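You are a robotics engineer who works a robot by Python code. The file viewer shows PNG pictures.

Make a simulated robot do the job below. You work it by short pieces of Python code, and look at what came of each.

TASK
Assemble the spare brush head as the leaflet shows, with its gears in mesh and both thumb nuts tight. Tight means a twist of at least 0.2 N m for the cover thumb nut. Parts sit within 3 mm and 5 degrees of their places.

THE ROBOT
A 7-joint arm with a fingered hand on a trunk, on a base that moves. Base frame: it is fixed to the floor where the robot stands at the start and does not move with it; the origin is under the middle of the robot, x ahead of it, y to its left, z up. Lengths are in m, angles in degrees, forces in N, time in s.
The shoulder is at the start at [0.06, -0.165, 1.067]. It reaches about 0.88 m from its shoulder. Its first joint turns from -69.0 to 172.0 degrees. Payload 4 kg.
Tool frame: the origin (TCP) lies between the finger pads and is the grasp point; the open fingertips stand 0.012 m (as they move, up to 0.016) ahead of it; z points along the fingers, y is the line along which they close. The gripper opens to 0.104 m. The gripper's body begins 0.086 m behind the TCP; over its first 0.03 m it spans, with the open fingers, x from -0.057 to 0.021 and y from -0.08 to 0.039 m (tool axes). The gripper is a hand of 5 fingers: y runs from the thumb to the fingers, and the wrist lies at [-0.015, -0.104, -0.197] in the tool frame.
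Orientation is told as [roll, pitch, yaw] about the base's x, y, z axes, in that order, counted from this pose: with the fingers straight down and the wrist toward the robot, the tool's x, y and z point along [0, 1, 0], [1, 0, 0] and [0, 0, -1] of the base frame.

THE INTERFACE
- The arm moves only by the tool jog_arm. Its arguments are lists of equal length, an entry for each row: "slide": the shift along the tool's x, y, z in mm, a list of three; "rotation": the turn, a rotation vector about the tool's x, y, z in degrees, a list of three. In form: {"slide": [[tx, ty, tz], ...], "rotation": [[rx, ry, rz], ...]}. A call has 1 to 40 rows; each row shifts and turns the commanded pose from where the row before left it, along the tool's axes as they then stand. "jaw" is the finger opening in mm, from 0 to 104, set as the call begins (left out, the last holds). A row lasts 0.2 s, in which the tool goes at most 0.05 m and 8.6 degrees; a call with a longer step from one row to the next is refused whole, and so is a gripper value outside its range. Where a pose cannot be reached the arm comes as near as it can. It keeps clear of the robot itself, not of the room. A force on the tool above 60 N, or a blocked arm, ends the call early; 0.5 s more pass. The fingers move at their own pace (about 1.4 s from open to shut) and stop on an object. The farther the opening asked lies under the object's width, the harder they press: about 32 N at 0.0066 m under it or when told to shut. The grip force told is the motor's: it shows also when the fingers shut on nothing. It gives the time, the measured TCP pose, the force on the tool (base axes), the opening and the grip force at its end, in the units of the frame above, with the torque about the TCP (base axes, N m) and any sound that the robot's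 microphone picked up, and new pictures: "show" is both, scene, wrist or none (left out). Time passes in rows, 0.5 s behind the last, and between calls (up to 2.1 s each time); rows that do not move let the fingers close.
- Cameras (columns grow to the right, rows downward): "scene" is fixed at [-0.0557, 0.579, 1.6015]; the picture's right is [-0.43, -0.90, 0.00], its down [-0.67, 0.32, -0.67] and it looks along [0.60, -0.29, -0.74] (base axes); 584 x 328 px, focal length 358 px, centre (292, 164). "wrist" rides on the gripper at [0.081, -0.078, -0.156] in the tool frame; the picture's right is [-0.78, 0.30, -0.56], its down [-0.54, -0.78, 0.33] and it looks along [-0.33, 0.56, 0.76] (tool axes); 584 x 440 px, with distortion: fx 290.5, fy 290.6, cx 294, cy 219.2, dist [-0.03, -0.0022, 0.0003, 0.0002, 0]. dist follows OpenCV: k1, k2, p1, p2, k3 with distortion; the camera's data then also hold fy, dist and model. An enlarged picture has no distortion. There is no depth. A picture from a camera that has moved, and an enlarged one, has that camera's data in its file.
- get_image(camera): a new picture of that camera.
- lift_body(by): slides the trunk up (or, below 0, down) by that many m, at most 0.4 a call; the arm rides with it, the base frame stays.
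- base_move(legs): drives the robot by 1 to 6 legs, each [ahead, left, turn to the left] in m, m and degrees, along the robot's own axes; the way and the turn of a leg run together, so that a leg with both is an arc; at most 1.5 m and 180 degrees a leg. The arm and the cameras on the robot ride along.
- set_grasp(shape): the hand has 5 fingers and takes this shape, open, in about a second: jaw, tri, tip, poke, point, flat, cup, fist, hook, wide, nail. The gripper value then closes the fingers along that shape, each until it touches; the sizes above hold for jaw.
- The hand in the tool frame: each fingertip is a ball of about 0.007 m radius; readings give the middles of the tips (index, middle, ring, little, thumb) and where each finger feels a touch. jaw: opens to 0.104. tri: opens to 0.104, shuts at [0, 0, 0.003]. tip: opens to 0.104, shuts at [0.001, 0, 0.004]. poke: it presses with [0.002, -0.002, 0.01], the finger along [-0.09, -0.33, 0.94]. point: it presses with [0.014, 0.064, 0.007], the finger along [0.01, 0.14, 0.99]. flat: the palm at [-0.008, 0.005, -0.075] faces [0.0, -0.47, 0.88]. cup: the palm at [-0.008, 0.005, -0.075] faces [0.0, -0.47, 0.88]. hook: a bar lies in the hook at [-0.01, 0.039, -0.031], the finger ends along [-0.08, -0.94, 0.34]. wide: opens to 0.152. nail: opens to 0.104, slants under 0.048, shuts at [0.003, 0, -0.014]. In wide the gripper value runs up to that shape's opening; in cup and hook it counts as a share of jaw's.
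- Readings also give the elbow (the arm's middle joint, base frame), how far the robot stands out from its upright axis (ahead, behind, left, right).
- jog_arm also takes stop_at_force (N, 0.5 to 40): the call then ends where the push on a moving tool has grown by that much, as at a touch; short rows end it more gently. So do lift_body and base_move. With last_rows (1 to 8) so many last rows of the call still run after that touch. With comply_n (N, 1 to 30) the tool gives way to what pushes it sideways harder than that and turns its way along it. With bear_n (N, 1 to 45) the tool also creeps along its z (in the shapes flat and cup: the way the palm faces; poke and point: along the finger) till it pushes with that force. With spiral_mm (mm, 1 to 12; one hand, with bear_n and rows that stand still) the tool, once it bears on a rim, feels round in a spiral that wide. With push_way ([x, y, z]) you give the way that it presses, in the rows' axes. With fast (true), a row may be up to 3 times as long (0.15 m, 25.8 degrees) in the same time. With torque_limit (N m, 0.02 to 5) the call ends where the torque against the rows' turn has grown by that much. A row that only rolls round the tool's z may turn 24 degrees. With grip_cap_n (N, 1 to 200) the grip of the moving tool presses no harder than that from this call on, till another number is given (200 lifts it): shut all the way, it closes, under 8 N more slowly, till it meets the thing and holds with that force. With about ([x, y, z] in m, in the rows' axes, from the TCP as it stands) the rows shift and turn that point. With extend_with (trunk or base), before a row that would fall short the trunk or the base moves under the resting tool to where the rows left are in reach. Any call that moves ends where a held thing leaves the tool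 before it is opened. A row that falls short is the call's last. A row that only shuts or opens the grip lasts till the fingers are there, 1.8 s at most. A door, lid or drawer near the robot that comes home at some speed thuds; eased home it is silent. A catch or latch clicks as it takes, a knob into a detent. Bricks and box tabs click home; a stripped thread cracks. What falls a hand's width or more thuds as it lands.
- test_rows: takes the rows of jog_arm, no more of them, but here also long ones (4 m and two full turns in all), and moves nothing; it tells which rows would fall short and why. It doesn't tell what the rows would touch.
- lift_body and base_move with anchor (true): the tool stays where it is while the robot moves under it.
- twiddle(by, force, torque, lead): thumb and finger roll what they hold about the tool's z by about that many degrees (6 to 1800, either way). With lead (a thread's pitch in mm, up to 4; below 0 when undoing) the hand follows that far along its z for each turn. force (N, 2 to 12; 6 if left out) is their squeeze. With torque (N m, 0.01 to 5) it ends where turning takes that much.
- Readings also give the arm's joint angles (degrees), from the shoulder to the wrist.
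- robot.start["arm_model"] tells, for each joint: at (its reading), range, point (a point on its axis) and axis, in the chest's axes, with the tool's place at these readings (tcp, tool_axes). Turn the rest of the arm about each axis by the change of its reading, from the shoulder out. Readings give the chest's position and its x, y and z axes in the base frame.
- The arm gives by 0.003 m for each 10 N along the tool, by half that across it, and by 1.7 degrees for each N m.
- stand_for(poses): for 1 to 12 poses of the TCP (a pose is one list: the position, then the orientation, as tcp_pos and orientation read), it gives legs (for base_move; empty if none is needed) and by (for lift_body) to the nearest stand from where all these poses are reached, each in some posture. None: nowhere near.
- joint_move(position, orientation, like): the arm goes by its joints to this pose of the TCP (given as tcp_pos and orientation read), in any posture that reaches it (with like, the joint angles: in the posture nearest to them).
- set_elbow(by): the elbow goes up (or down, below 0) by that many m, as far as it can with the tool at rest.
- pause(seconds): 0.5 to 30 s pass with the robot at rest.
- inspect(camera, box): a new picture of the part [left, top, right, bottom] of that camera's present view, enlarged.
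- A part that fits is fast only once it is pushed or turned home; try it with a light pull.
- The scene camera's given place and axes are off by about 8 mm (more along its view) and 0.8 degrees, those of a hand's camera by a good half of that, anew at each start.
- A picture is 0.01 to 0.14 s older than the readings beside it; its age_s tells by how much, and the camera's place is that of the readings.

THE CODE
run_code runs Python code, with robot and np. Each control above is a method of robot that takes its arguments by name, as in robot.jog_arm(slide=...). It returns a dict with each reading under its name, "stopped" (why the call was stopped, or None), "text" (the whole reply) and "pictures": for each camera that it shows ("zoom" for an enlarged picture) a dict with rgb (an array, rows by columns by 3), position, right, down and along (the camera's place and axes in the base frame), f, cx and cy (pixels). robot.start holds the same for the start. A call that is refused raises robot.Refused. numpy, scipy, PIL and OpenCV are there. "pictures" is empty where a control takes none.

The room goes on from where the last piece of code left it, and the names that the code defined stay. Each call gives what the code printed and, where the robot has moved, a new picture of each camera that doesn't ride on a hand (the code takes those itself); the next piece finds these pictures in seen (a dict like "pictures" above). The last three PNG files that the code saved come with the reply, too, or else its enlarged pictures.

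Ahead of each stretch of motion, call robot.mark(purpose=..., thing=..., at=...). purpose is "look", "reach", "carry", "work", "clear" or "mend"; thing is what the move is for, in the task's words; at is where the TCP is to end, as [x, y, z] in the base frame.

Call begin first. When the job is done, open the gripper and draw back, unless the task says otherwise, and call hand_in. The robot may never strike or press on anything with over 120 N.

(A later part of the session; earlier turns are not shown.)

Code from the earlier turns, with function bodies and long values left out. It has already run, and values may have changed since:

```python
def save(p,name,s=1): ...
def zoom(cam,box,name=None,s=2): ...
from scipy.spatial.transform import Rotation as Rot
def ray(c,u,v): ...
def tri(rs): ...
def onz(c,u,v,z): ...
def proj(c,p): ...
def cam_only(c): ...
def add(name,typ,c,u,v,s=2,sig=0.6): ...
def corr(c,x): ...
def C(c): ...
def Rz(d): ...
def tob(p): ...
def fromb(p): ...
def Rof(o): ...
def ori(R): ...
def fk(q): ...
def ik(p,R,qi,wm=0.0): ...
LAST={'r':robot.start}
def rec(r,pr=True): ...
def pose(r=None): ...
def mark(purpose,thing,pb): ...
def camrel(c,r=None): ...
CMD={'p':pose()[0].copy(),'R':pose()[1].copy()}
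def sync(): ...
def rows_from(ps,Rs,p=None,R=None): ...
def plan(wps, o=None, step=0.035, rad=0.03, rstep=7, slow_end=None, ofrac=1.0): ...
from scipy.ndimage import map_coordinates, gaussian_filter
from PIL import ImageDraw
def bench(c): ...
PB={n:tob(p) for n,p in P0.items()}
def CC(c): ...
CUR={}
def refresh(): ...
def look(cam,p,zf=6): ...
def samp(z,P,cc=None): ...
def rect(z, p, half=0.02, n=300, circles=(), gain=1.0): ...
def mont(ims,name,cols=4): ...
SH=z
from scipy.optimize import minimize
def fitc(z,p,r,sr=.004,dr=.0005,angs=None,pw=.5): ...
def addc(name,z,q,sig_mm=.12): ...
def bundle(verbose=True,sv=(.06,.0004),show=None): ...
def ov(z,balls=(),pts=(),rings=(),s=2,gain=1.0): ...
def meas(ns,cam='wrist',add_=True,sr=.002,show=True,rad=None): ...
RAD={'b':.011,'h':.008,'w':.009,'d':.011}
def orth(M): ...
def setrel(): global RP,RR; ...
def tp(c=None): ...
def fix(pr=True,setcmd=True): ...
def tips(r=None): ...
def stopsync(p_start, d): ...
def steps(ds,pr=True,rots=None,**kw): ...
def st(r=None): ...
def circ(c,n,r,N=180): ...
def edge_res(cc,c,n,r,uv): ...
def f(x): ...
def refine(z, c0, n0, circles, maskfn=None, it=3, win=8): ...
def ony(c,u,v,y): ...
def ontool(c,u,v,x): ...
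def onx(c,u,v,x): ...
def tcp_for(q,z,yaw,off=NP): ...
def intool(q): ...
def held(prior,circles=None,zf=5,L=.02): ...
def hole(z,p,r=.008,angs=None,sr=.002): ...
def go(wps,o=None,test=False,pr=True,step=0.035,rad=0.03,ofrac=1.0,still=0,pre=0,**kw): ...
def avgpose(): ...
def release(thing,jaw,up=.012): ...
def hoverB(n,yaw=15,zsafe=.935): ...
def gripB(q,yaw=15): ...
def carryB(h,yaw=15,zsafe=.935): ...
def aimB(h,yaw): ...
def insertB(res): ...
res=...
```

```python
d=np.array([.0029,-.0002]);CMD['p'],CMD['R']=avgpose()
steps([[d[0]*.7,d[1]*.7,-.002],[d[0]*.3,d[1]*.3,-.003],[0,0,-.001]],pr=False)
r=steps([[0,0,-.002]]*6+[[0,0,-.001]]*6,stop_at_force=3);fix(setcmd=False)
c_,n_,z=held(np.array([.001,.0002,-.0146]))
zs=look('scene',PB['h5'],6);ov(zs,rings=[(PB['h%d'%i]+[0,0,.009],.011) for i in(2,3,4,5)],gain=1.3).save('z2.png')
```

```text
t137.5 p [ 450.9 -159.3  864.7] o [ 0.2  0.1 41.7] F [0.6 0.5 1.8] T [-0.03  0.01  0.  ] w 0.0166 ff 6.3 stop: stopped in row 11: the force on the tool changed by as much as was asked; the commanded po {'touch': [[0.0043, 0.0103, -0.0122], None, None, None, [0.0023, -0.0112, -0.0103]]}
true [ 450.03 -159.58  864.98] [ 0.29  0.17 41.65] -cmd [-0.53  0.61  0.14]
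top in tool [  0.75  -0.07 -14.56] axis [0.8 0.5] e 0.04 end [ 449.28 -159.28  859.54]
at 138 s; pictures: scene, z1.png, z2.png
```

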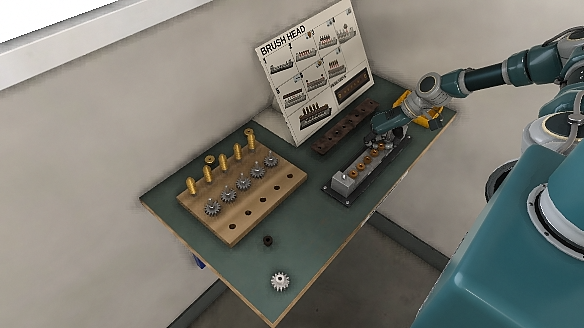

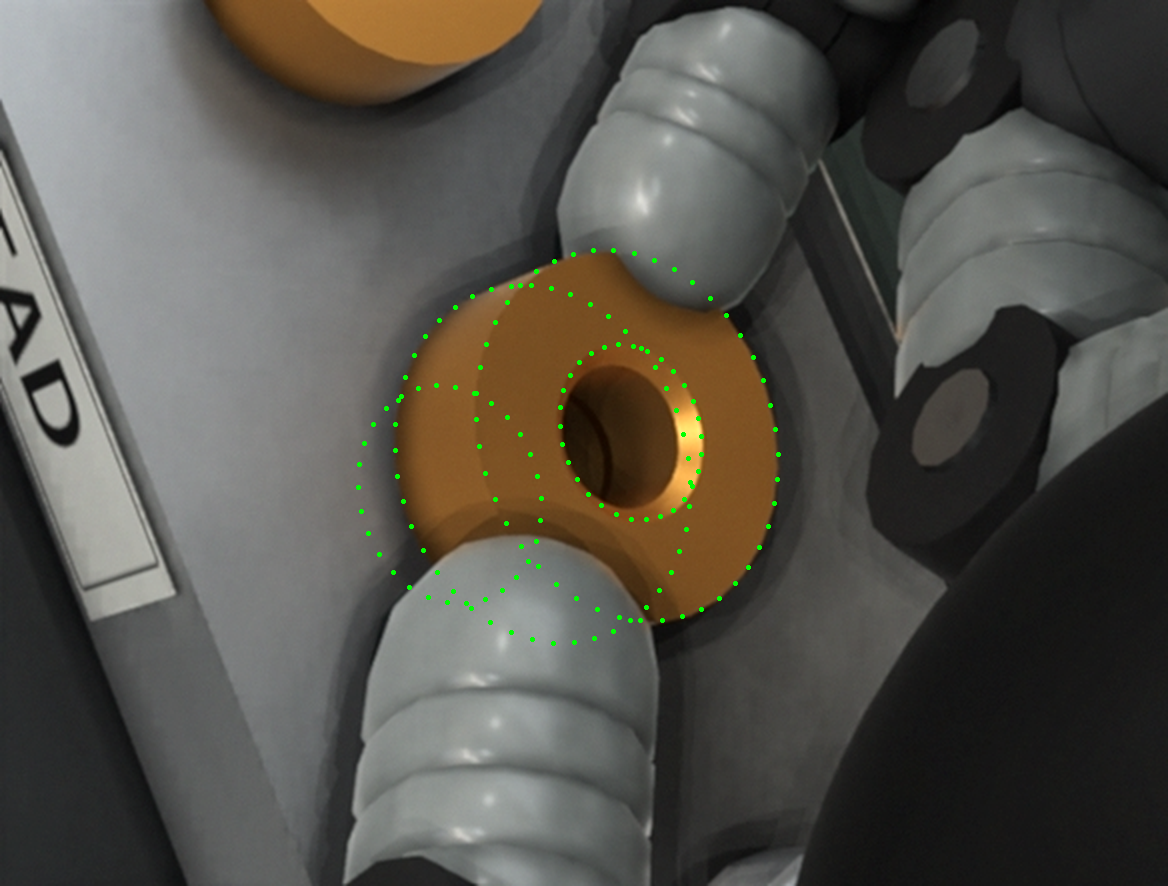

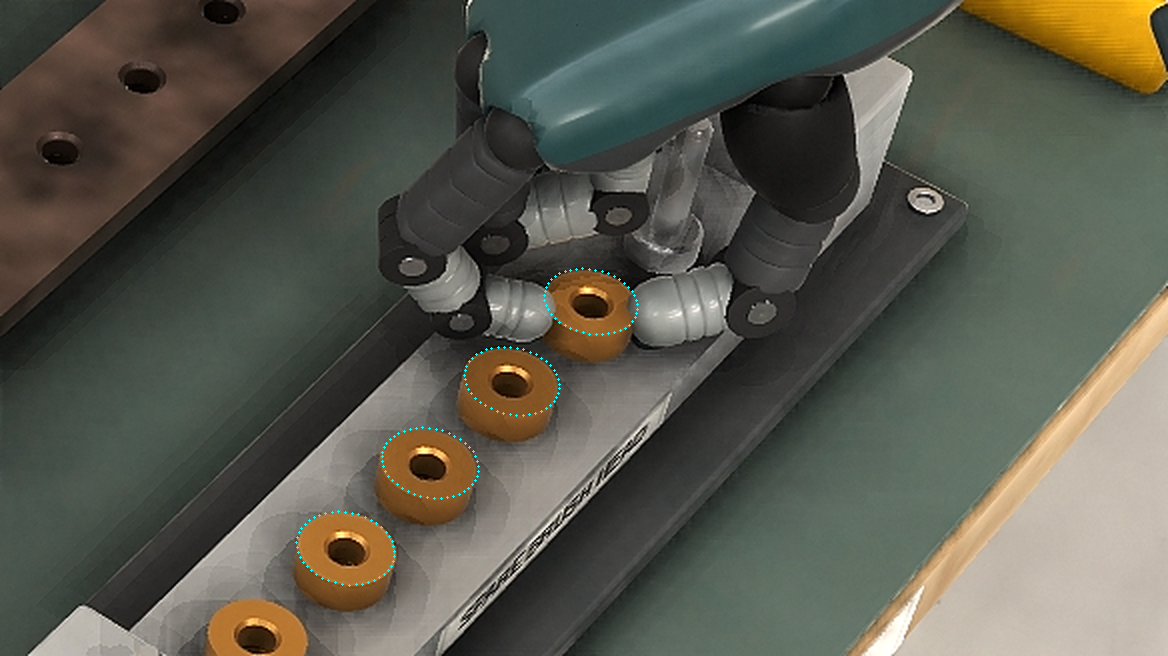

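```python
CMD['p'],CMD['R']=avgpose()
mark('clear','bushing',CMD['p']+[0,0,.06])
p=CMD['p'].copy();t=tcp_for(PB['g5top'],.924,15)
steps([[0,0,0],[0,0,0],[0,0,.003]],jaw=28,pr=False)
mark('reach','gear shaft',[t[0],t[1],.894])
r=go([[p[0],p[1],.945],[t[0]-.01,t[1]-.005,.945],t],[0,0,15],rad=.02,step=.04,jaw=22);print(r['fingertips']);fix(setcmd=False)
g=PB['g5top']
z=look('wrist',g-[0,0,.02],3.5);ZG=z;ov(z,rings=[(g,.004),([g[0],g[1],.8814],.02),([g[0],g[1],.893],.007)],gain=1.4).save('z1.png')
g=PB['g4top']
z=look('wrist',g-[0,0,.02],3.5);ZG4=z;ov(z,rings=[(g,.004),([g[0],g[1],.8814],.02),([g[0],g[1],.893],.007)],gain=1.4).save('z2.png')
g=PB['g3top']
z=look('scene',g-[0,0,.02],6);ZS3=z;ov(z,rings=[(g,.004),([g[0],g[1],.8814],.02),([g[0],g[1],.893],.007)],gain=1.3,s=4).crop((600,200,1768,1100)).save('z3.png')
```

```text
t142.8 p [642.9  96.3 925.3] o [ 0.1  0.1 15.2] F [-0.3  0.3  0.3] T [0.   0.01 0.03] w 0.0219 ff 0.0 stop:  {}
[[0.0028, 0.0187, -0.0139], [-0.0096, -0.0039, -0.0468], [-0.0252, -0.0071, -0.056], [-0.0355, -0.0074, -0.0621], [0.0035, -0.0193, -0.016]]
true [643.24  96.66 925.12] [ 0.04  0.03 15.26] -cmd [-0.69  2.59  1.12]
at 143 s; pictures: scene, z1.png, z2.png, z3.png
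```

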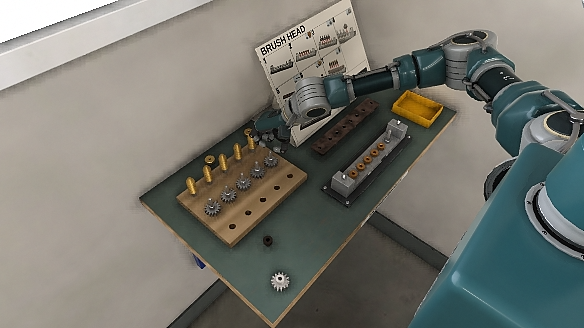

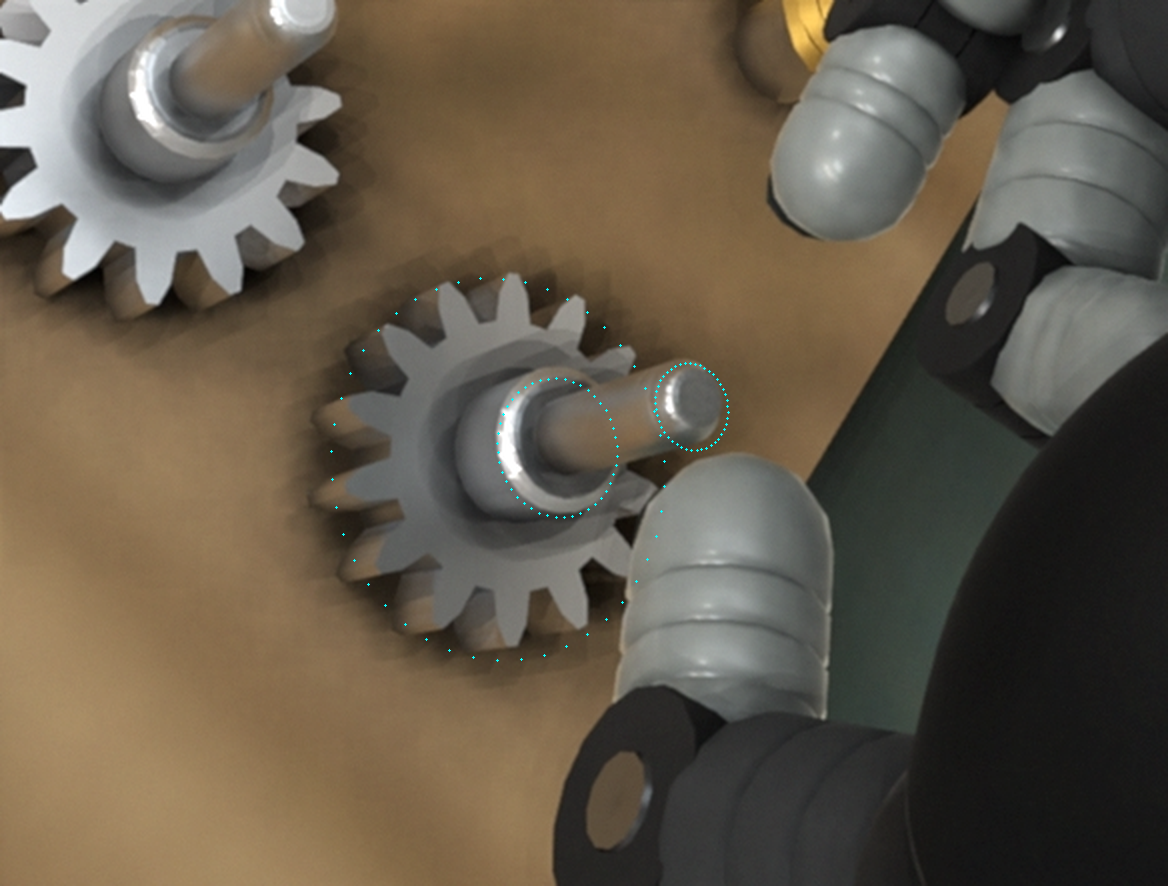

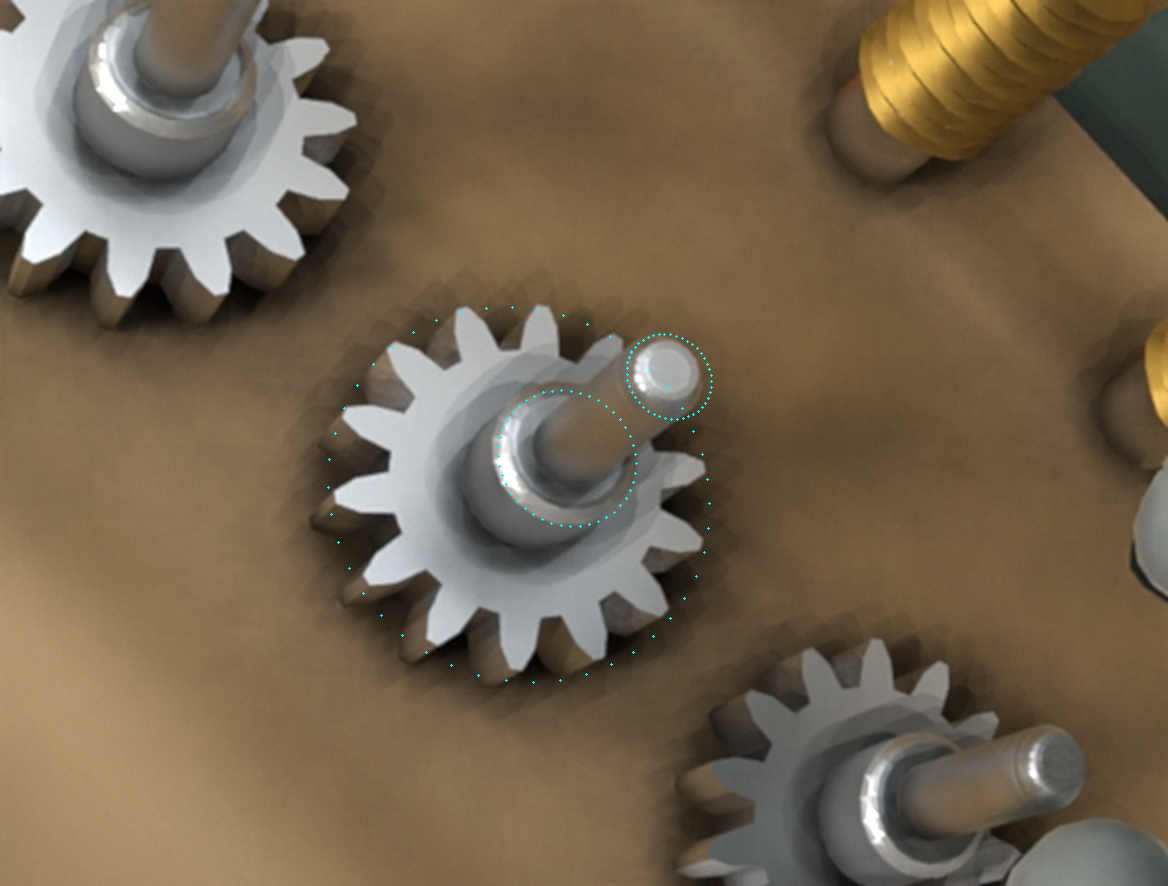

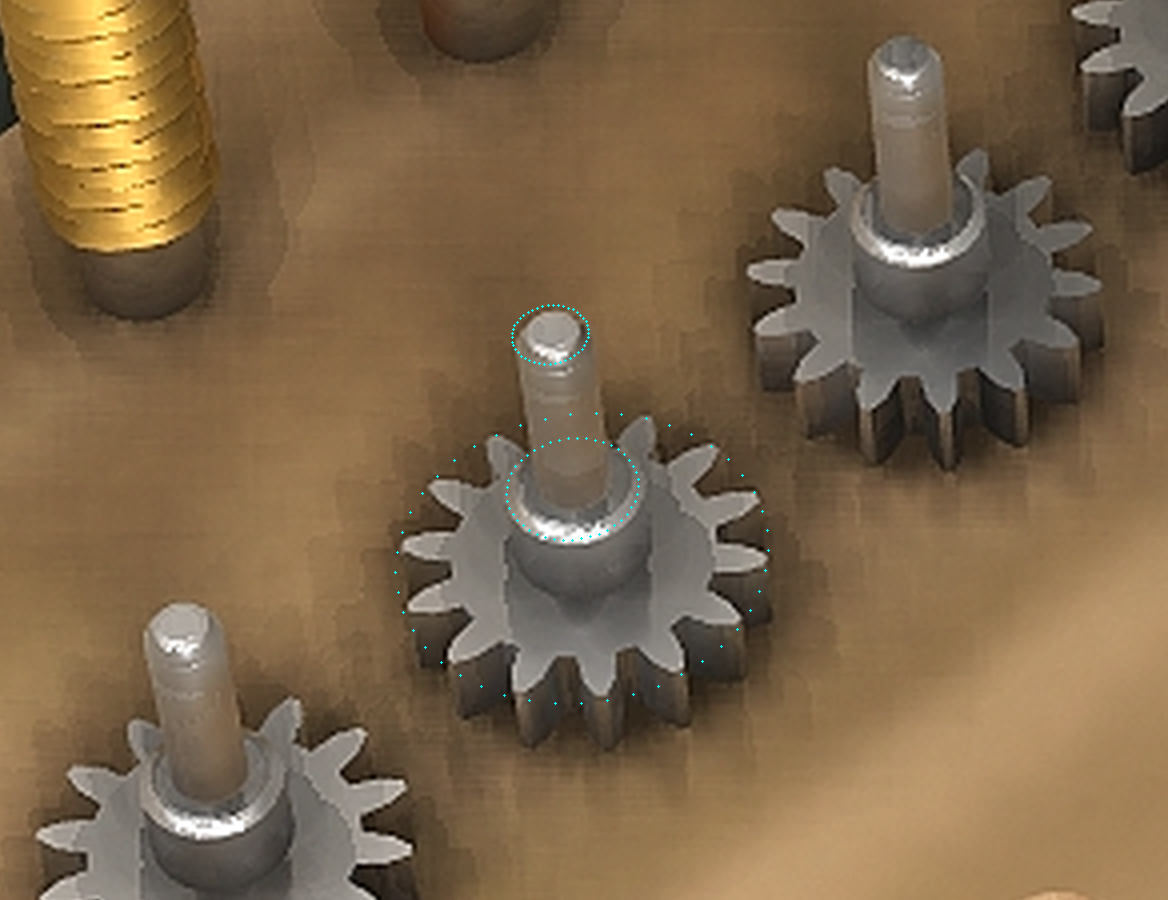

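```python
GT=dict(r0=.0142,r1=.0174,r2=.0196,w0=.00185,w1=.0015,w2=.0006)
def gear_outline(G=GT,m=4):
    P=[];N=[]
    base=np.array([[G['r0'],-G['w0']],[G['r1'],-G['w1']],[G['r2'],-G['w2']],[G['r2'],G['w2']],[G['r1'],G['w1']],[G['r0'],G['w0']]])
    poly=np.concatenate([base@Rz(k*360/14)[:2,:2].T for k in range(14)])
    for i in range(len(poly)):
        a_,b_=poly[i],poly[(i+1)%len(poly)];L=np.linalg.norm(b_-a_);k=max(1,int(round(L/.0007)));t=(b_-a_)/L
        for j in range(k):P.append(a_+(b_-a_)*(j+.5)/k);N.append([t[1],-t[0]])
    return np.array(P),np.array(N)
GO,GN=gear_outline()
def gear3(c,ph,tilt=(0,0),O=None):
    n=np.array([tilt[0],tilt[1],1.]);n/=np.linalg.norm(n);rv=np.cross([0,0,1],n);R=Rot.from_rotvec(rv).as_matrix()@Rz(ph)
    return c+np.c_[GO if O is None else O,np.zeros(len(GO))]@R.T,R
def gradims(z,sig):
    I=np.log(z['rgb'].astype(np.float32)+12);return gaussian_filter(I,(sig,sig,0),order=(0,1,0)),gaussian_filter(I,(sig,sig,0),order=(1,0,0))
def gscore(cc,G,c,ph,tilt=(0,0),sel=None,O=None,N=None):
    P,R=gear3(c,ph,tilt,O);N=GN if N is None else N;Tn=np.c_[-N[:,1],N[:,0],np.zeros(len(N))]@R.T
    if sel is not None:
        a_=np.degrees(np.arctan2(P[:,1]-c[1],P[:,0]-c[0]));k=((a_-sel[0])%360)<=(sel[1]-sel[0]);P=P[k];Tn=Tn[k]
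    uv=proj(cc,P);t=proj(cc,P+Tn*1e-4)-uv;t/=np.linalg.norm(t,axis=1)[:,None];co=[uv[:,1]-.5,uv[:,0]-.5];s2=0;t2=0
    for k in range(3):
        gx=map_coordinates(G[0][...,k],co,order=1);gy=map_coordinates(G[1][...,k],co,order=1)
        s2=s2+(gx*t[:,1]-gy*t[:,0])**2;t2=t2+(gx*t[:,0]+gy*t[:,1])**2
    return np.mean(np.maximum(np.sqrt(s2)-np.sqrt(t2),0)**.6)
def fitg(z,c0,sr=.002,ph0=None,sel=None,tilt=False,freez=False,t0=(0,0)):
    cc=CC(z);c0=np.array(c0,float);ppm=cc['f']/np.linalg.norm(c0-cc['position'])/1000
    G=gradims(z,max(1,.35*ppm));best=(-1,)
    for dx in np.arange(-sr,sr+1e-9,.0005):
        for dy in np.arange(-sr,sr+1e-9,.0005):
            for ph in (np.arange(0,360/14,2) if ph0 is None else ph0+np.arange(-4,4.1,2)):
                s_=gscore(cc,G,c0+[dx,dy,0],ph,t0,sel)
                if s_>best[0]:best=(s_,dx,dy,ph)
    G=gradims(z,max(.8,.12*ppm));d=(c0-cc['position']);d/=d[2]
    def un(x):return c0+np.array([x[0],x[1],0])/1000+d*x[5]/1000*3*freez,x[2]*3,(np.array(t0)+np.radians(x[3:5]*5)*tilt)
    x=np.array([best[1]*1000,best[2]*1000,best[3]/3,0,0,0]);act=[0,1,2]+[3,4]*tilt+[5]*freez
    def f(y):
        x[act]=y;c,ph,t=un(x);return -gscore(cc,G,c,ph,t,sel)
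    y=x[act].copy()
    for k in range(2):y=minimize(f,y,method='Nelder-Mead',options={'initial_simplex':y+np.r_[np.zeros((1,len(y))),np.eye(len(y))*.25],'xatol':.01,'fatol':1e-6}).x
    s_=-f(y);c,ph,t=un(x);return c,ph%(360/14),t,s_
def ovg(z,gs,**kw):
    im=ov(z,**kw);d=ImageDraw.Draw(im);s_=kw.get('s',2)
    for c,ph,t in gs:
        for u in proj(CC(z),gear3(c,ph,t)[0])*s_:d.ellipse([u[0]-1,u[1]-1,u[0]+1,u[1]+1],fill=(255,0,0))
    return im
g=PB['g4top'];c4,ph4,t4,s_=fitg(ZG4,[g[0],g[1],.8825]);print(c4,ph4,s_)
# refine the tooth shape
cc=CC(ZG4);G=gradims(ZG4,.8);keys=list(GT);GO0=GO
def f(x):
    g_={k:v/1000 for k,v in zip(keys,x[3:])};O,N=gear_outline(g_)
    globals()['GO']=O;return -gscore(cc,G,c4+[x[0]/1000,x[1]/1000,0],ph4+x[2]*3,O=O,N=N)
x=np.r_[0,0,0,[GT[k]*1000 for k in keys]]
for k in range(3):x=minimize(f,x,method='Nelder-Mead',options={'initial_simplex':x+np.r_[np.zeros((1,9)),np.eye(9)*.15]}).x
print(x,-f(x));GT={k:v/1000 for k,v in zip(keys,x[3:])};GO,GN=gear_outline(GT)
c4,ph4,t4,s_=fitg(ZG4,c4);print(c4,ph4,s_);print(fitg(ZG4,c4,sr=0,ph0=ph4,tilt=True))
g=PB['g5top'];c5,ph5,t5,s_=fitg(ZG,[g[0],g[1],.8825]);print(c5,ph5,s_);print(fitg(ZG,c5,sr=0,ph0=ph5,tilt=True))
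zs=look('scene',c4);print(fitg(zs,c4))
ovg(ZG4,[(c4,ph4,t4)],gain=1.3).save('z1.png');ovg(ZG,[(c5,ph5,t5)],gain=1.3,rings=[([c5[0],c5[1],.9186],.0028)]).save('z2.png')
```

```text
[0.6434 0.147  0.8825] 12.990567291662511 0.4558580405790848
[-0.0076 -0.0102 -0.0317 14.1713 17.4212 19.6049  2.2037  1.7815  0.6706] 0.6307556779981783
[0.6434 0.147  0.8825] 12.894850228022442 0.630755225133824
(array([0.6434, 0.147 , 0.8825]), np.float64(12.9581971337769), array([-0.    , -0.0049]), np.float64(0.6316580019869974))
[0.6434 0.0956 0.8825] 12.863616709965793 0.4268531392085507
(array([0.6434, 0.0956, 0.8825]), np.float64(12.91689350151848), array([ 0.0027, -0.0051]), np.float64(0.4279578062963275))
(array([0.6429, 0.1465, 0.8825]), np.float64(12.94985620171538), array([0., 0.]), np.float64(0.5082356364820328))
at 143 s; pictures: z1.png, z2.png
```

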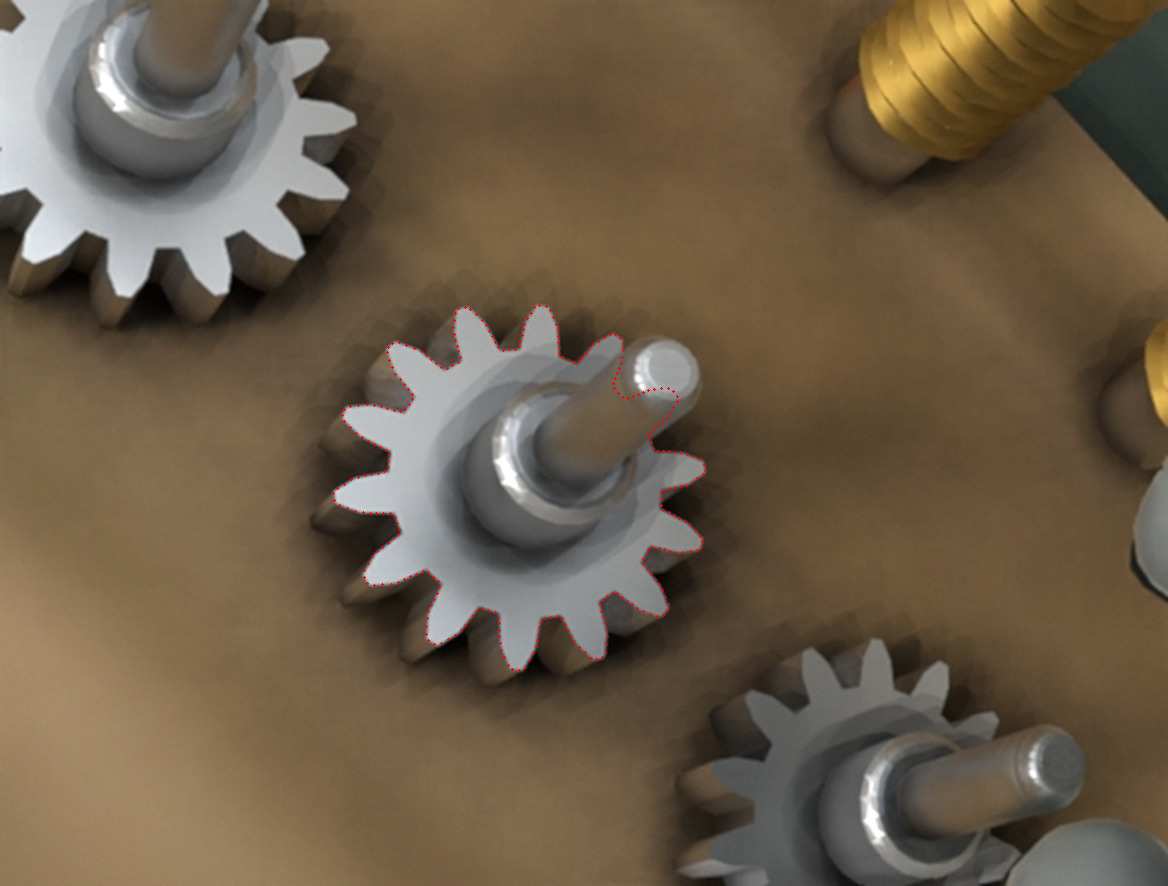

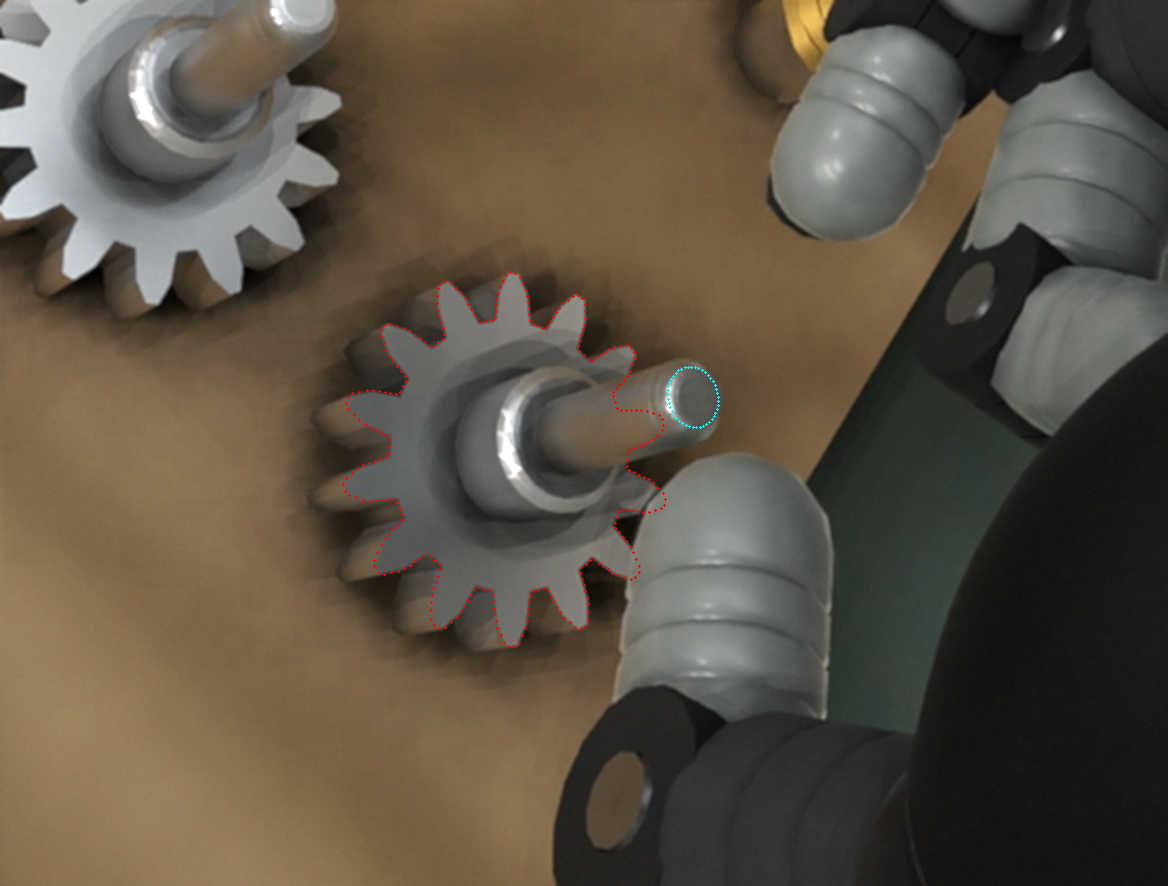

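```python
GPIN=np.array([.0016,-.0004,0])
def gripG(c,yaw=15,cap=8):
    CMD['p'],CMD['R']=tp()
    t=tcp_for(c,.896,yaw,GPIN);go([t],[0,0,yaw],pr=False);fix(setcmd=False)
    z=look('wrist',c,3.5);c2,ph,t_,s_=fitg(z,c,sr=.0015);e=intool(c2);print('gear in tool',e,round(ph,1),round(s_,2))
    d=tp()[1]@np.r_[e[:2]/1000-GPIN[:2],0]
    if np.linalg.norm(d)<.0006:d=d*0
    r=steps([d,[0,0,0],[0,0,0]],jaw=0,grip_cap_n=cap);fix(setcmd=False)
    z=look('wrist',c,3.5);c2,ph,t_,s_=fitg(z,c2,sr=.001,ph0=ph,tilt=True);e=intool(c2);print('gripped',e,round(ph,1),np.degrees(t_),round(s_,2))
    return e/1000,ph
def heldG(inh,ph=None,name='z1.png'):
    Pt,Rt=tp();c0=Pt+Rt@inh;z=look('wrist',c0,3.5)
    c,ph,t_,s_=fitg(z,c0,sr=.002,ph0=ph,tilt=True);print('held',intool(c),'phase',round(ph,1),'tilt',np.round(np.degrees(t_),1),round(s_,2))
    ovg(z,[(c,ph,t_)],gain=1.4).save(name);return c,ph,t_,z
inh,ph=gripG(c5)
mark('carry','gear shaft',[.449,-.02,.905])
r=steps([[0,0,d] for d in(.002,.005,.008,.008,.007,.004)]);fix(setcmd=False)
c,ph,t_,z=heldG(inh,ph)
zs=look('scene',c,6);ovg(zs,[(c,ph,t_)],gain=1.3).save('z2.png')
```

```text
true [644.27  92.54 896.48] [ 0.06  0.13 14.82] -cmd [ 0.04 -1.59  0.48]
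gear in tool [ 2.71 -0.89 13.98] 13.1 0.25
t144.8 p [643.9  94.4 896.9] o [ 0.2  0.  14.7] F [ 0.1 -0.4  1.1] T [-0.03 -0.02 -0.02] w 0.0052 ff 4.9 stop:  {'mean force': [0.4, 0.14, 0.16], 'touch': [[0.0037, 0.0029, -0.0127], None, None, None, [0.0021, -0.0056, -0.0139]]}
true [644.33  93.98 896.04] [ 0.09  0.04 14.73] -cmd [ 0.86 -1.1   0.03]
gripped [ 1.82 -1.64 13.54] 12.7 [0.6276 0.1838] 0.26
t146.4 p [643.3  93.9 929.2] o [ 0.2  0.  14.7] F [-0.  -0.3 -1.5] T [ 0.01 -0.01 -0.02] w 0.0022 ff 8.5 stop:  {'touch': [[0.0018, 0.0016, -0.0116], None, None, None, [0.0025, -0.0052, -0.0132]]}
true [642.74  93.1  930.92] [ 0.12  0.03 14.73] -cmd [-0.73 -1.99  0.92]
held [ 1.81 -4.67 13.54] phase 13.0 tilt [5.  0.9] 0.2
at 146 s; pictures: scene, z1.png, z2.png
```

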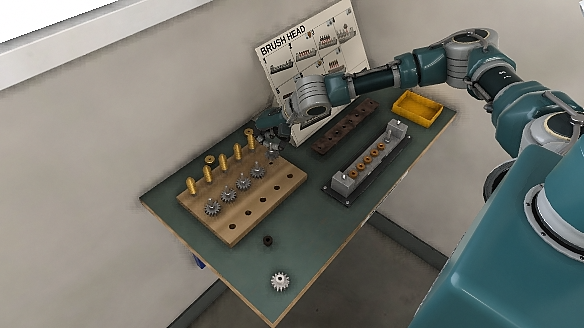

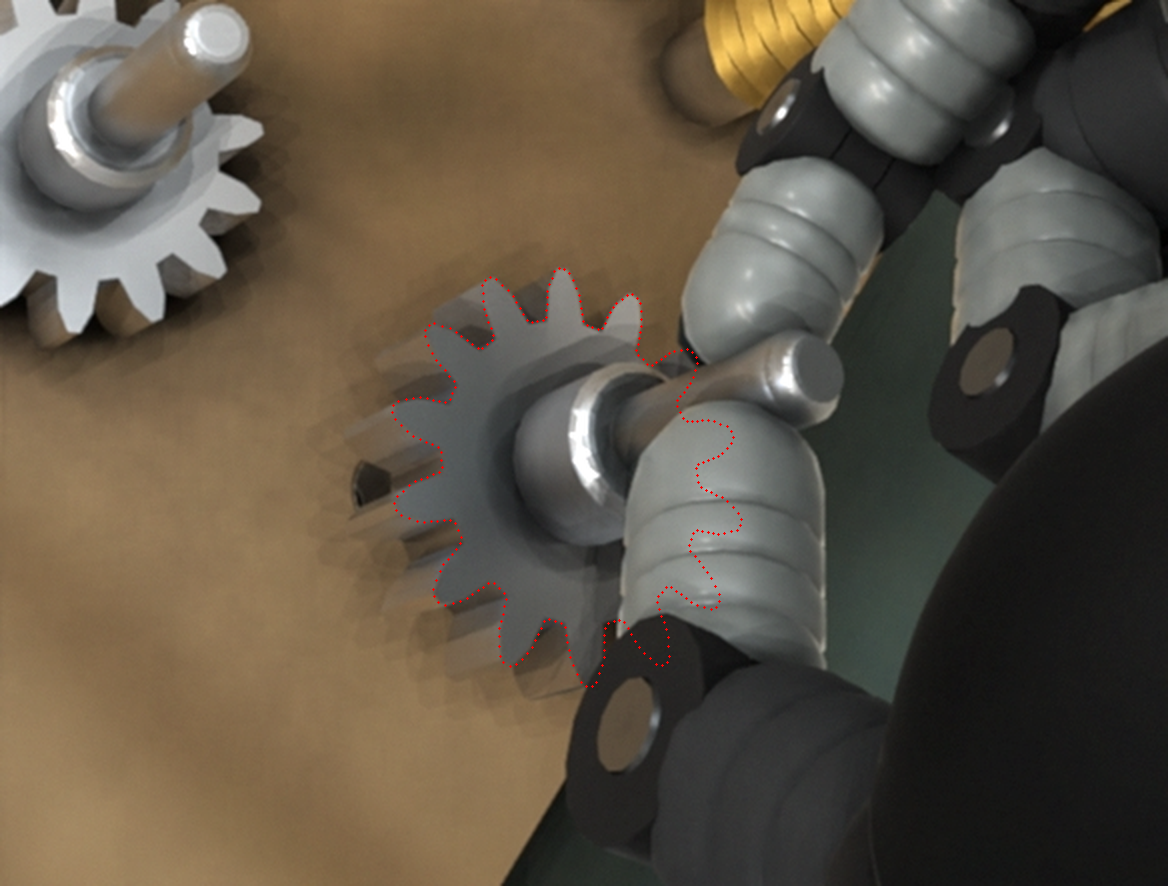

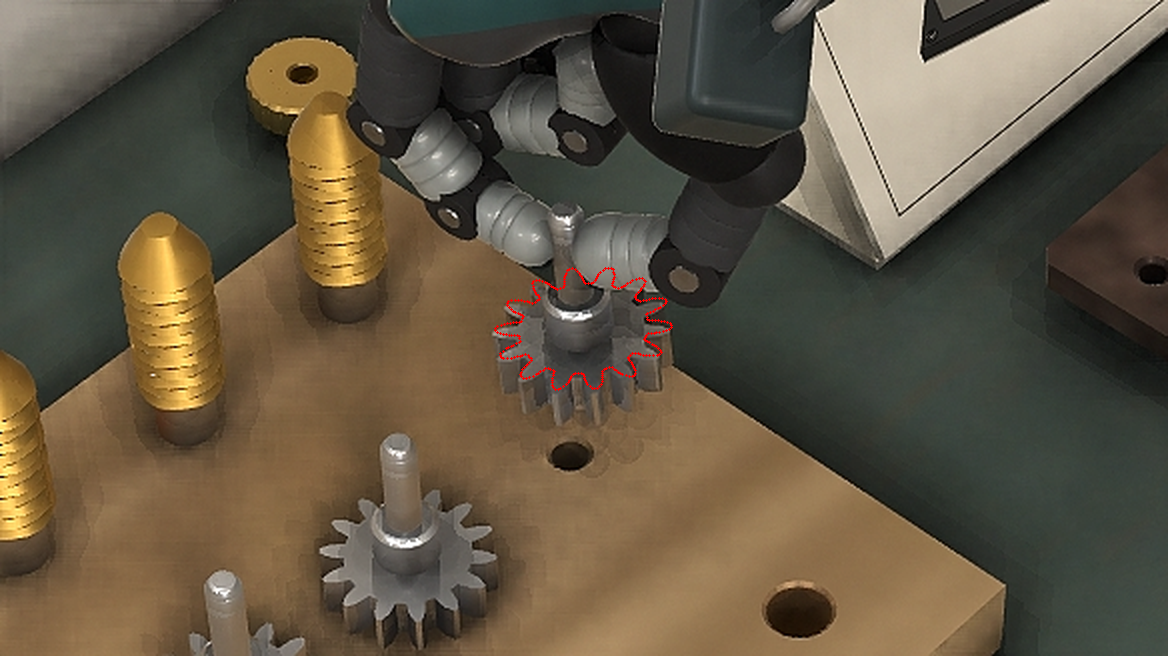

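```python
for i in range(1,6):
    n='k%d'%i;PB[n]=PB['h%d'%i]+[0,0,.009];z=look('scene',PB[n]);q,r_,s_=fitc(z,PB[n],.011,sr=.0015,dr=.0001);print(n,q*1000,round(r_*1000,2));PB[n]=q
RAD['k']=.011
nrm=np.array([t_[0],t_[1],1]);nrm/=np.linalg.norm(nrm)
o_,d_=ray(CC(zs),586/2,412/2);A_=np.stack([d_,nrm],1);print('shaft end below gear top',np.linalg.lstsq(A_,c+np.array([-.001,.0025,0])-o_,rcond=None)[0])
print(fitg(look('wrist',c,3.5),c,sr=0,ph0=ph,t0=t_,tilt=True,freez=True))
def place_pose(c,t_,target,dyaw=0):
    # hand pose that puts the held part (point c, axis t_) upright at target, turned by dyaw
    Pt,Rt=tp();n=np.array([t_[0],t_[1],1.]);n/=np.linalg.norm(n);rv=np.cross(n,[0,0,1]);Q=Rz(dyaw)@Rot.from_rotvec(rv*np.arcsin(np.linalg.norm(rv))/max(np.linalg.norm(rv),1e-9)).as_matrix()
    return np.array(target)+Q@(Pt-c),Q@Rt
inh=intool(c)/1000
t,R=place_pose(c,t_,PB['k1']+[0,0,.038]);print(t,ori(R))
CMD['p'],CMD['R']=tp();p=CMD['p']
r=go([[p[0]-.01,p[1]-.005,.955],[t[0]+.008,t[1],.955],t],R,rad=.02,step=.035,ofrac=.8);fix(setcmd=False)
c,ph,t_,z=heldG(inh,ph)
zs=look('scene',c,6);cs_,phs,ts,s_=fitg(zs,c,ph0=ph,t0=t_);print('scene',cs_*1000,phs,s_,'wrist',c*1000);ovg(zs,[(cs_,phs,ts)],rings=[(PB['k1'],.011)],gain=1.3).save('z2.png');save(CUR['wrist'],'w.png',2)
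```

```text
k1 [448.8729 -20.0417 880.5411] 10.98
k2 [448.5401 -55.0639 880.5518] 10.97
k3 [449.1651 -89.2902 880.535 ] 10.97
k4 [ 449.086  -124.2762  880.5595] 10.98
k5 [ 449.0517 -159.2393  880.5277] 11.02
shaft end below gear top [0.9658 0.0235]
(array([0.6389, 0.093 , 0.9153]), np.float64(13.479479514074924), array([0.0666, 0.0125]), np.float64(0.21350144138302107))
[ 0.4527 -0.0208  0.9325] [-0.3398 -5.0393 14.7519]
t149.1 p [452.7 -20.8 930.9] o [-0.2 -4.8 15. ] F [-0.4  0.4 -1.3] T [-0.02 -0.    0.01] w 0.0017 ff 8.2 stop:  {'touch': [[0.0022, 0.0018, -0.0123], None, None, None, [0.0019, -0.0054, -0.0129]]}
true [453.1  -20.41 931.04] [-0.26 -4.98 15.11] -cmd [ 0.44  0.41 -1.41]
held [ 2.25 -4.95 13.51] phase 14.4 tilt [ 1.  -2.2] 0.27
scene [448.8208 -19.2602 917.139 ] 14.470398403668666 0.3796445876920702 wrist [448.8984 -19.284  917.139 ]
at 149 s; pictures: scene, z1.png, z2.png, w.png
```

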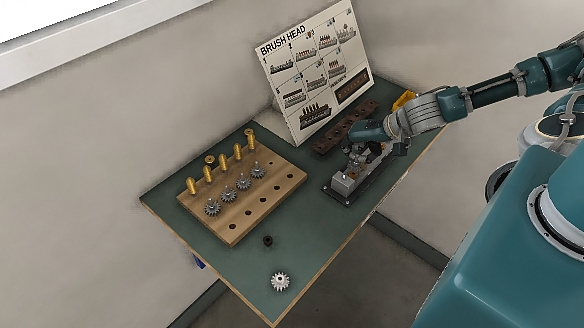

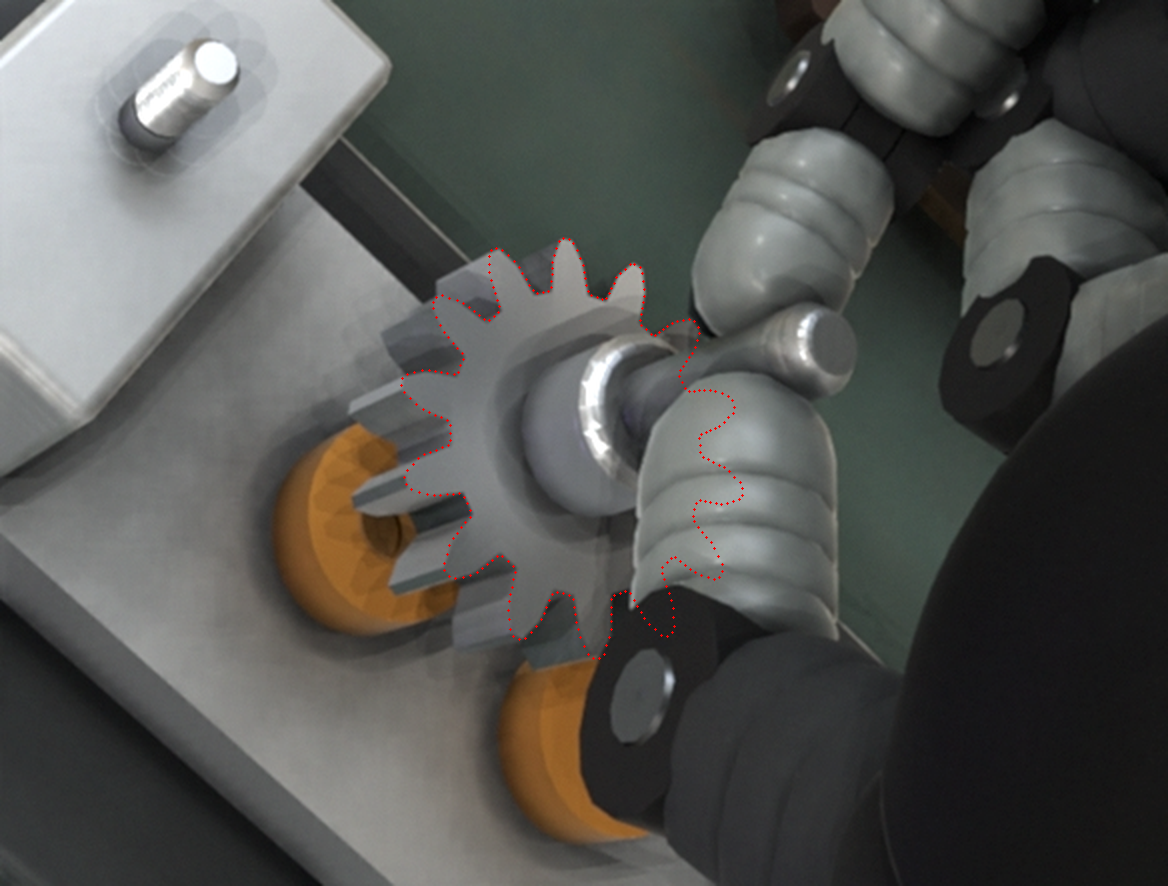

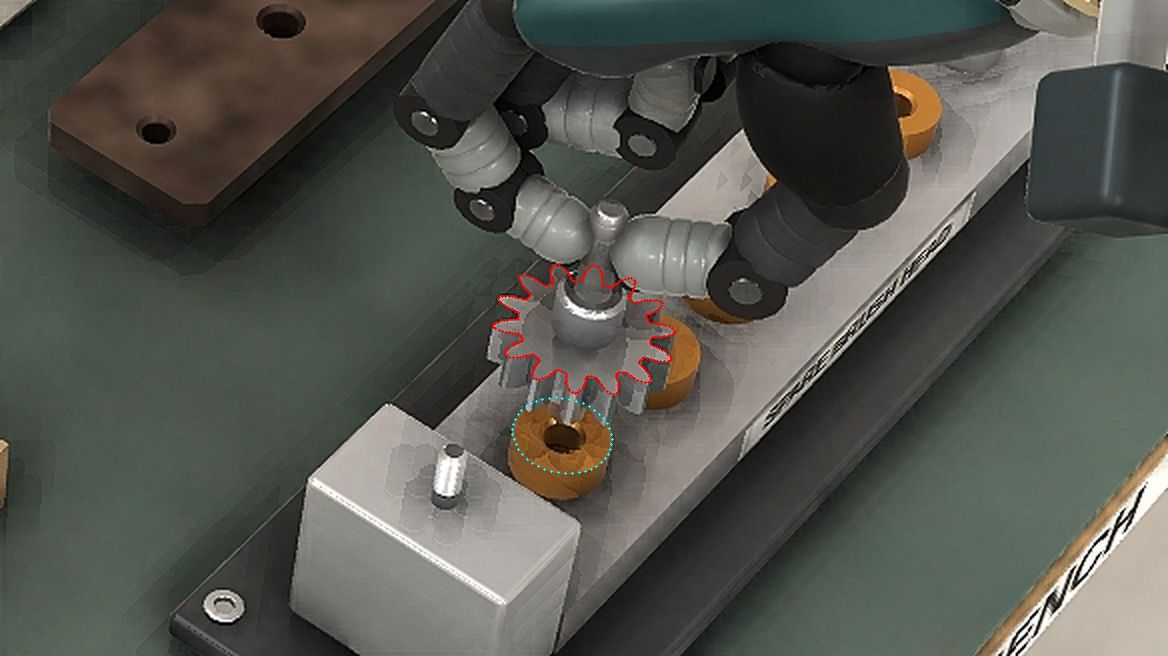

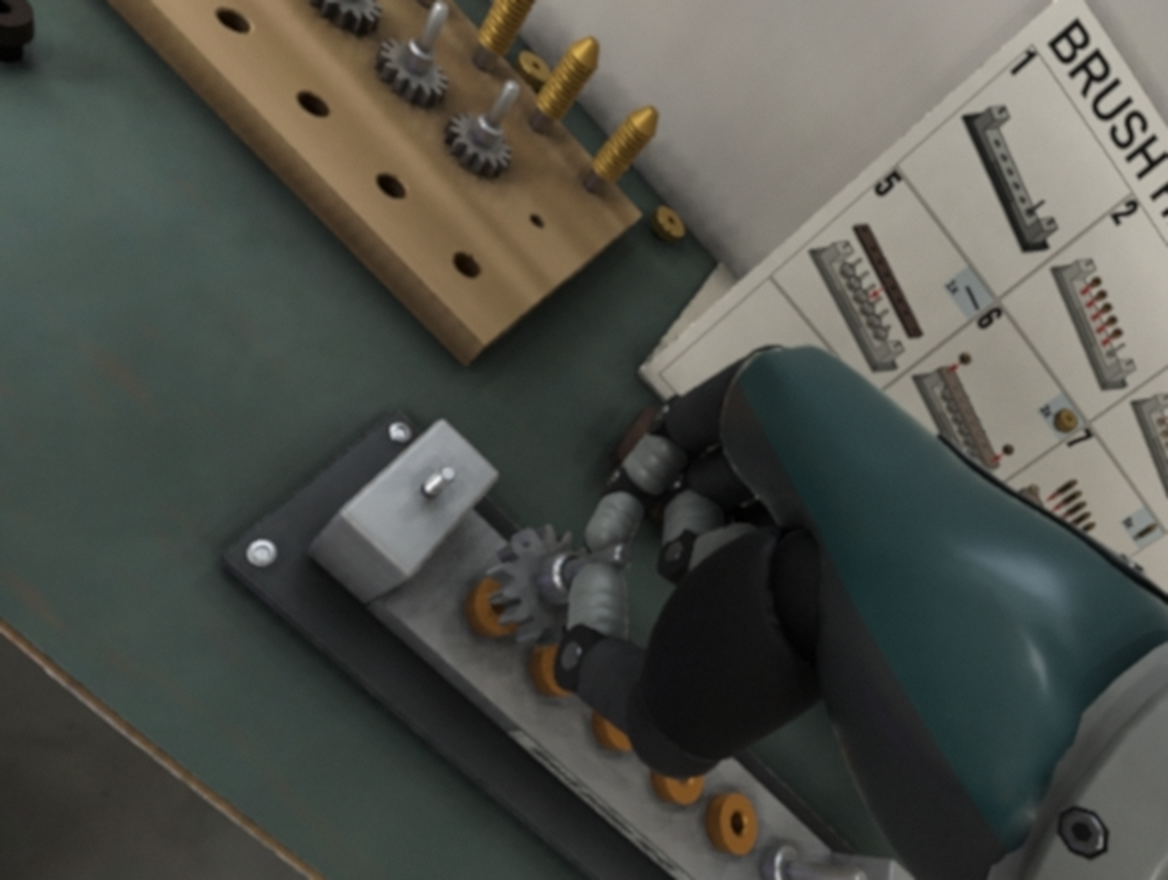

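```python
def shaft_tilt(z,c,t0):
    p=c+.0361*np.array([t0[0],t0[1],1]);q,r_,s_=fitc(z,p,.0028,sr=.003,dr=.0001);return (q-c)[:2]/.0361,q,s_
print('tray check',np.degrees(shaft_tilt(ZG,c5,(0,0))[0]),np.degrees(shaft_tilt(ZG4,c4,(0,0))[0]))
def heldG(inh,ph=None,name='z1.png',t0=(0,0)):
    Pt,Rt=tp();c0=Pt+Rt@inh;z=look('wrist',c0+[0,0,.005],3.5)
    c,ph,t_,s_=fitg(z,c0,sr=.002,ph0=ph,t0=t0)
    for k in range(2):
        t_,q,s2=shaft_tilt(z,c,t_);c,ph,t_,s_=fitg(z,c,sr=0,ph0=ph,t0=t_)
    print('held',intool(c),'phase',round(ph,1),'tilt',np.round(np.degrees(t_),1),round(s_,2),round(s2,2))
    ovg(z,[(c,ph,t_)],rings=[(q,.0028)],gain=1.4).save(name);return c,ph,t_,z
c,ph,t_,z=heldG(inh,ph)
q,r_,s_=fitc(z,PB['k1'],.011,sr=.002,dr=.00005,angs=np.arange(95,235,3));print(q*1000,s_,c*1000)
ovg(z,[(c,ph,t_)],rings=[(q,.011),(c+.0361*np.r_[t_,1],.0028)],gain=1.4).save('z1.png')
```

```text
tray check [ 0.4622 -0.666 ] [ 0.3373 -0.1506]
held [ 2.22 -4.91 13.52] phase 14.2 tilt [ 1.1 -1.4] 0.27 0.21
[449.3946 -19.716  880.5411] 0.21589768539486606 [448.9437 -19.2989 917.139 ]
at 149 s; pictures: z1.png
```

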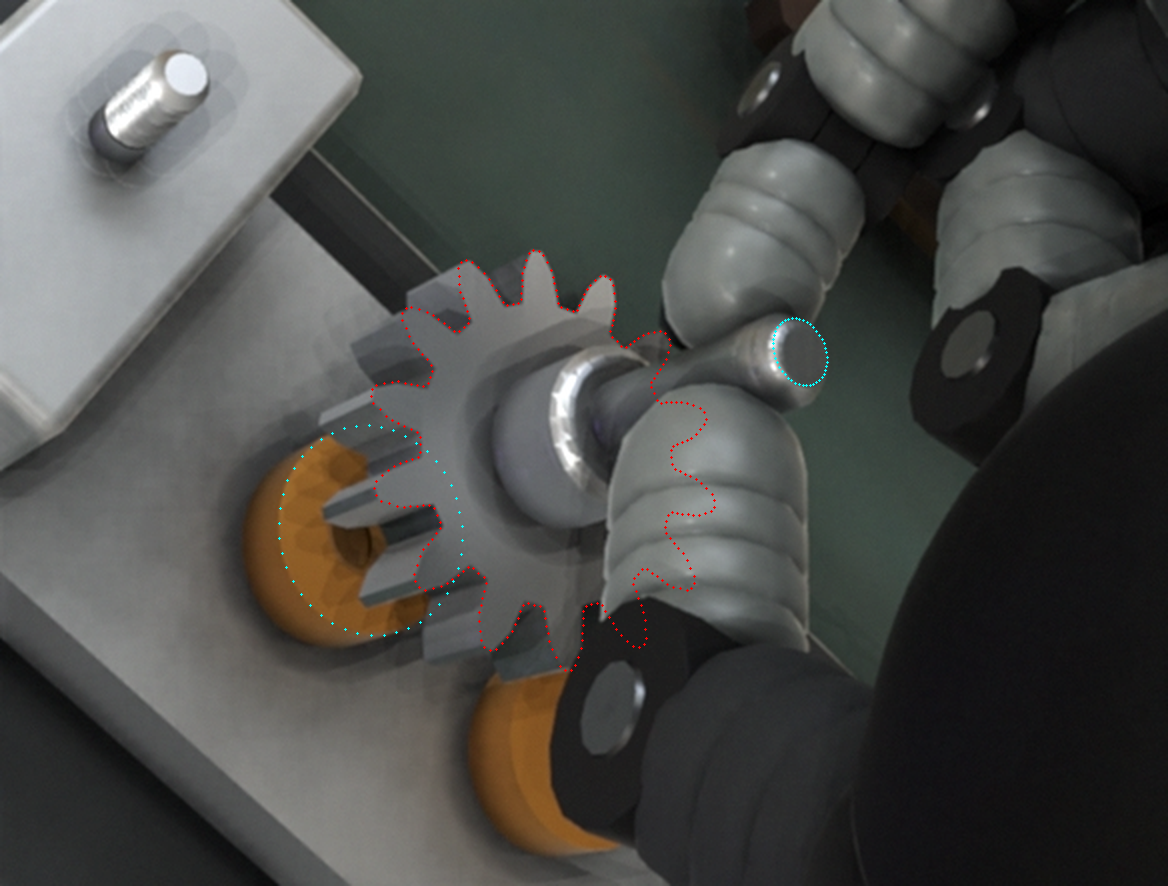

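```python
TB=np.radians([.4,-.5])
def lowerG(c,t_,dxy,dyaw=0,zpre=.9065,n=10,f=3):
    tgt=np.r_[c[:2]+dxy,zpre];t,R=place_pose(c,np.array(t_)-TB,tgt,dyaw);CMD['p'],CMD['R']=tp()
    go([t],R,pr=False,ofrac=.8)
    r=steps([[0,0,-.002]]*6+[[0,0,-.001]]*7,stop_at_force=f);fix(setcmd=False)
lowerG(c,t_,np.array([.0003,-.0006]))
c,ph,t_,z=heldG(inh,ph);print(c*1000)
zs=look('scene',c,6);cs_,phs,ts,s_=fitg(zs,np.r_[PB['k1'][:2],.8916],ph0=ph);print('scene',cs_*1000,phs,s_);ovg(zs,[(cs_,phs,ts)],gain=1.3).save('z2.png')
```

```text
t152.5 p [453.2 -21.9 905.7] o [-1.6 -5.5 14.7] F [-1.1  0.2 -0.3] T [-0.01  0.04  0.03] w 0.0019 ff 8.6 stop: stopped in row 11: the force on the tool changed by as much as was asked; the commanded po {'touch': [[0.0028, 0.0019, -0.0122], None, None, None, [0.0026, -0.0059, -0.0125]]}
true [452.62 -21.79 906.19] [-1.71 -5.69 14.82] -cmd [-0.61 -1.01  0.24]
held [ 3.18 -5.36 13.43] phase 10.3 tilt [ 0.8 -1.2] 0.28 0.2
[448.0459 -20.1298 892.2016]
scene [449.5049 -19.7957 891.6   ] 10.571961676836008 0.3544706227711818
at 153 s; pictures: scene, z1.png, z2.png
```

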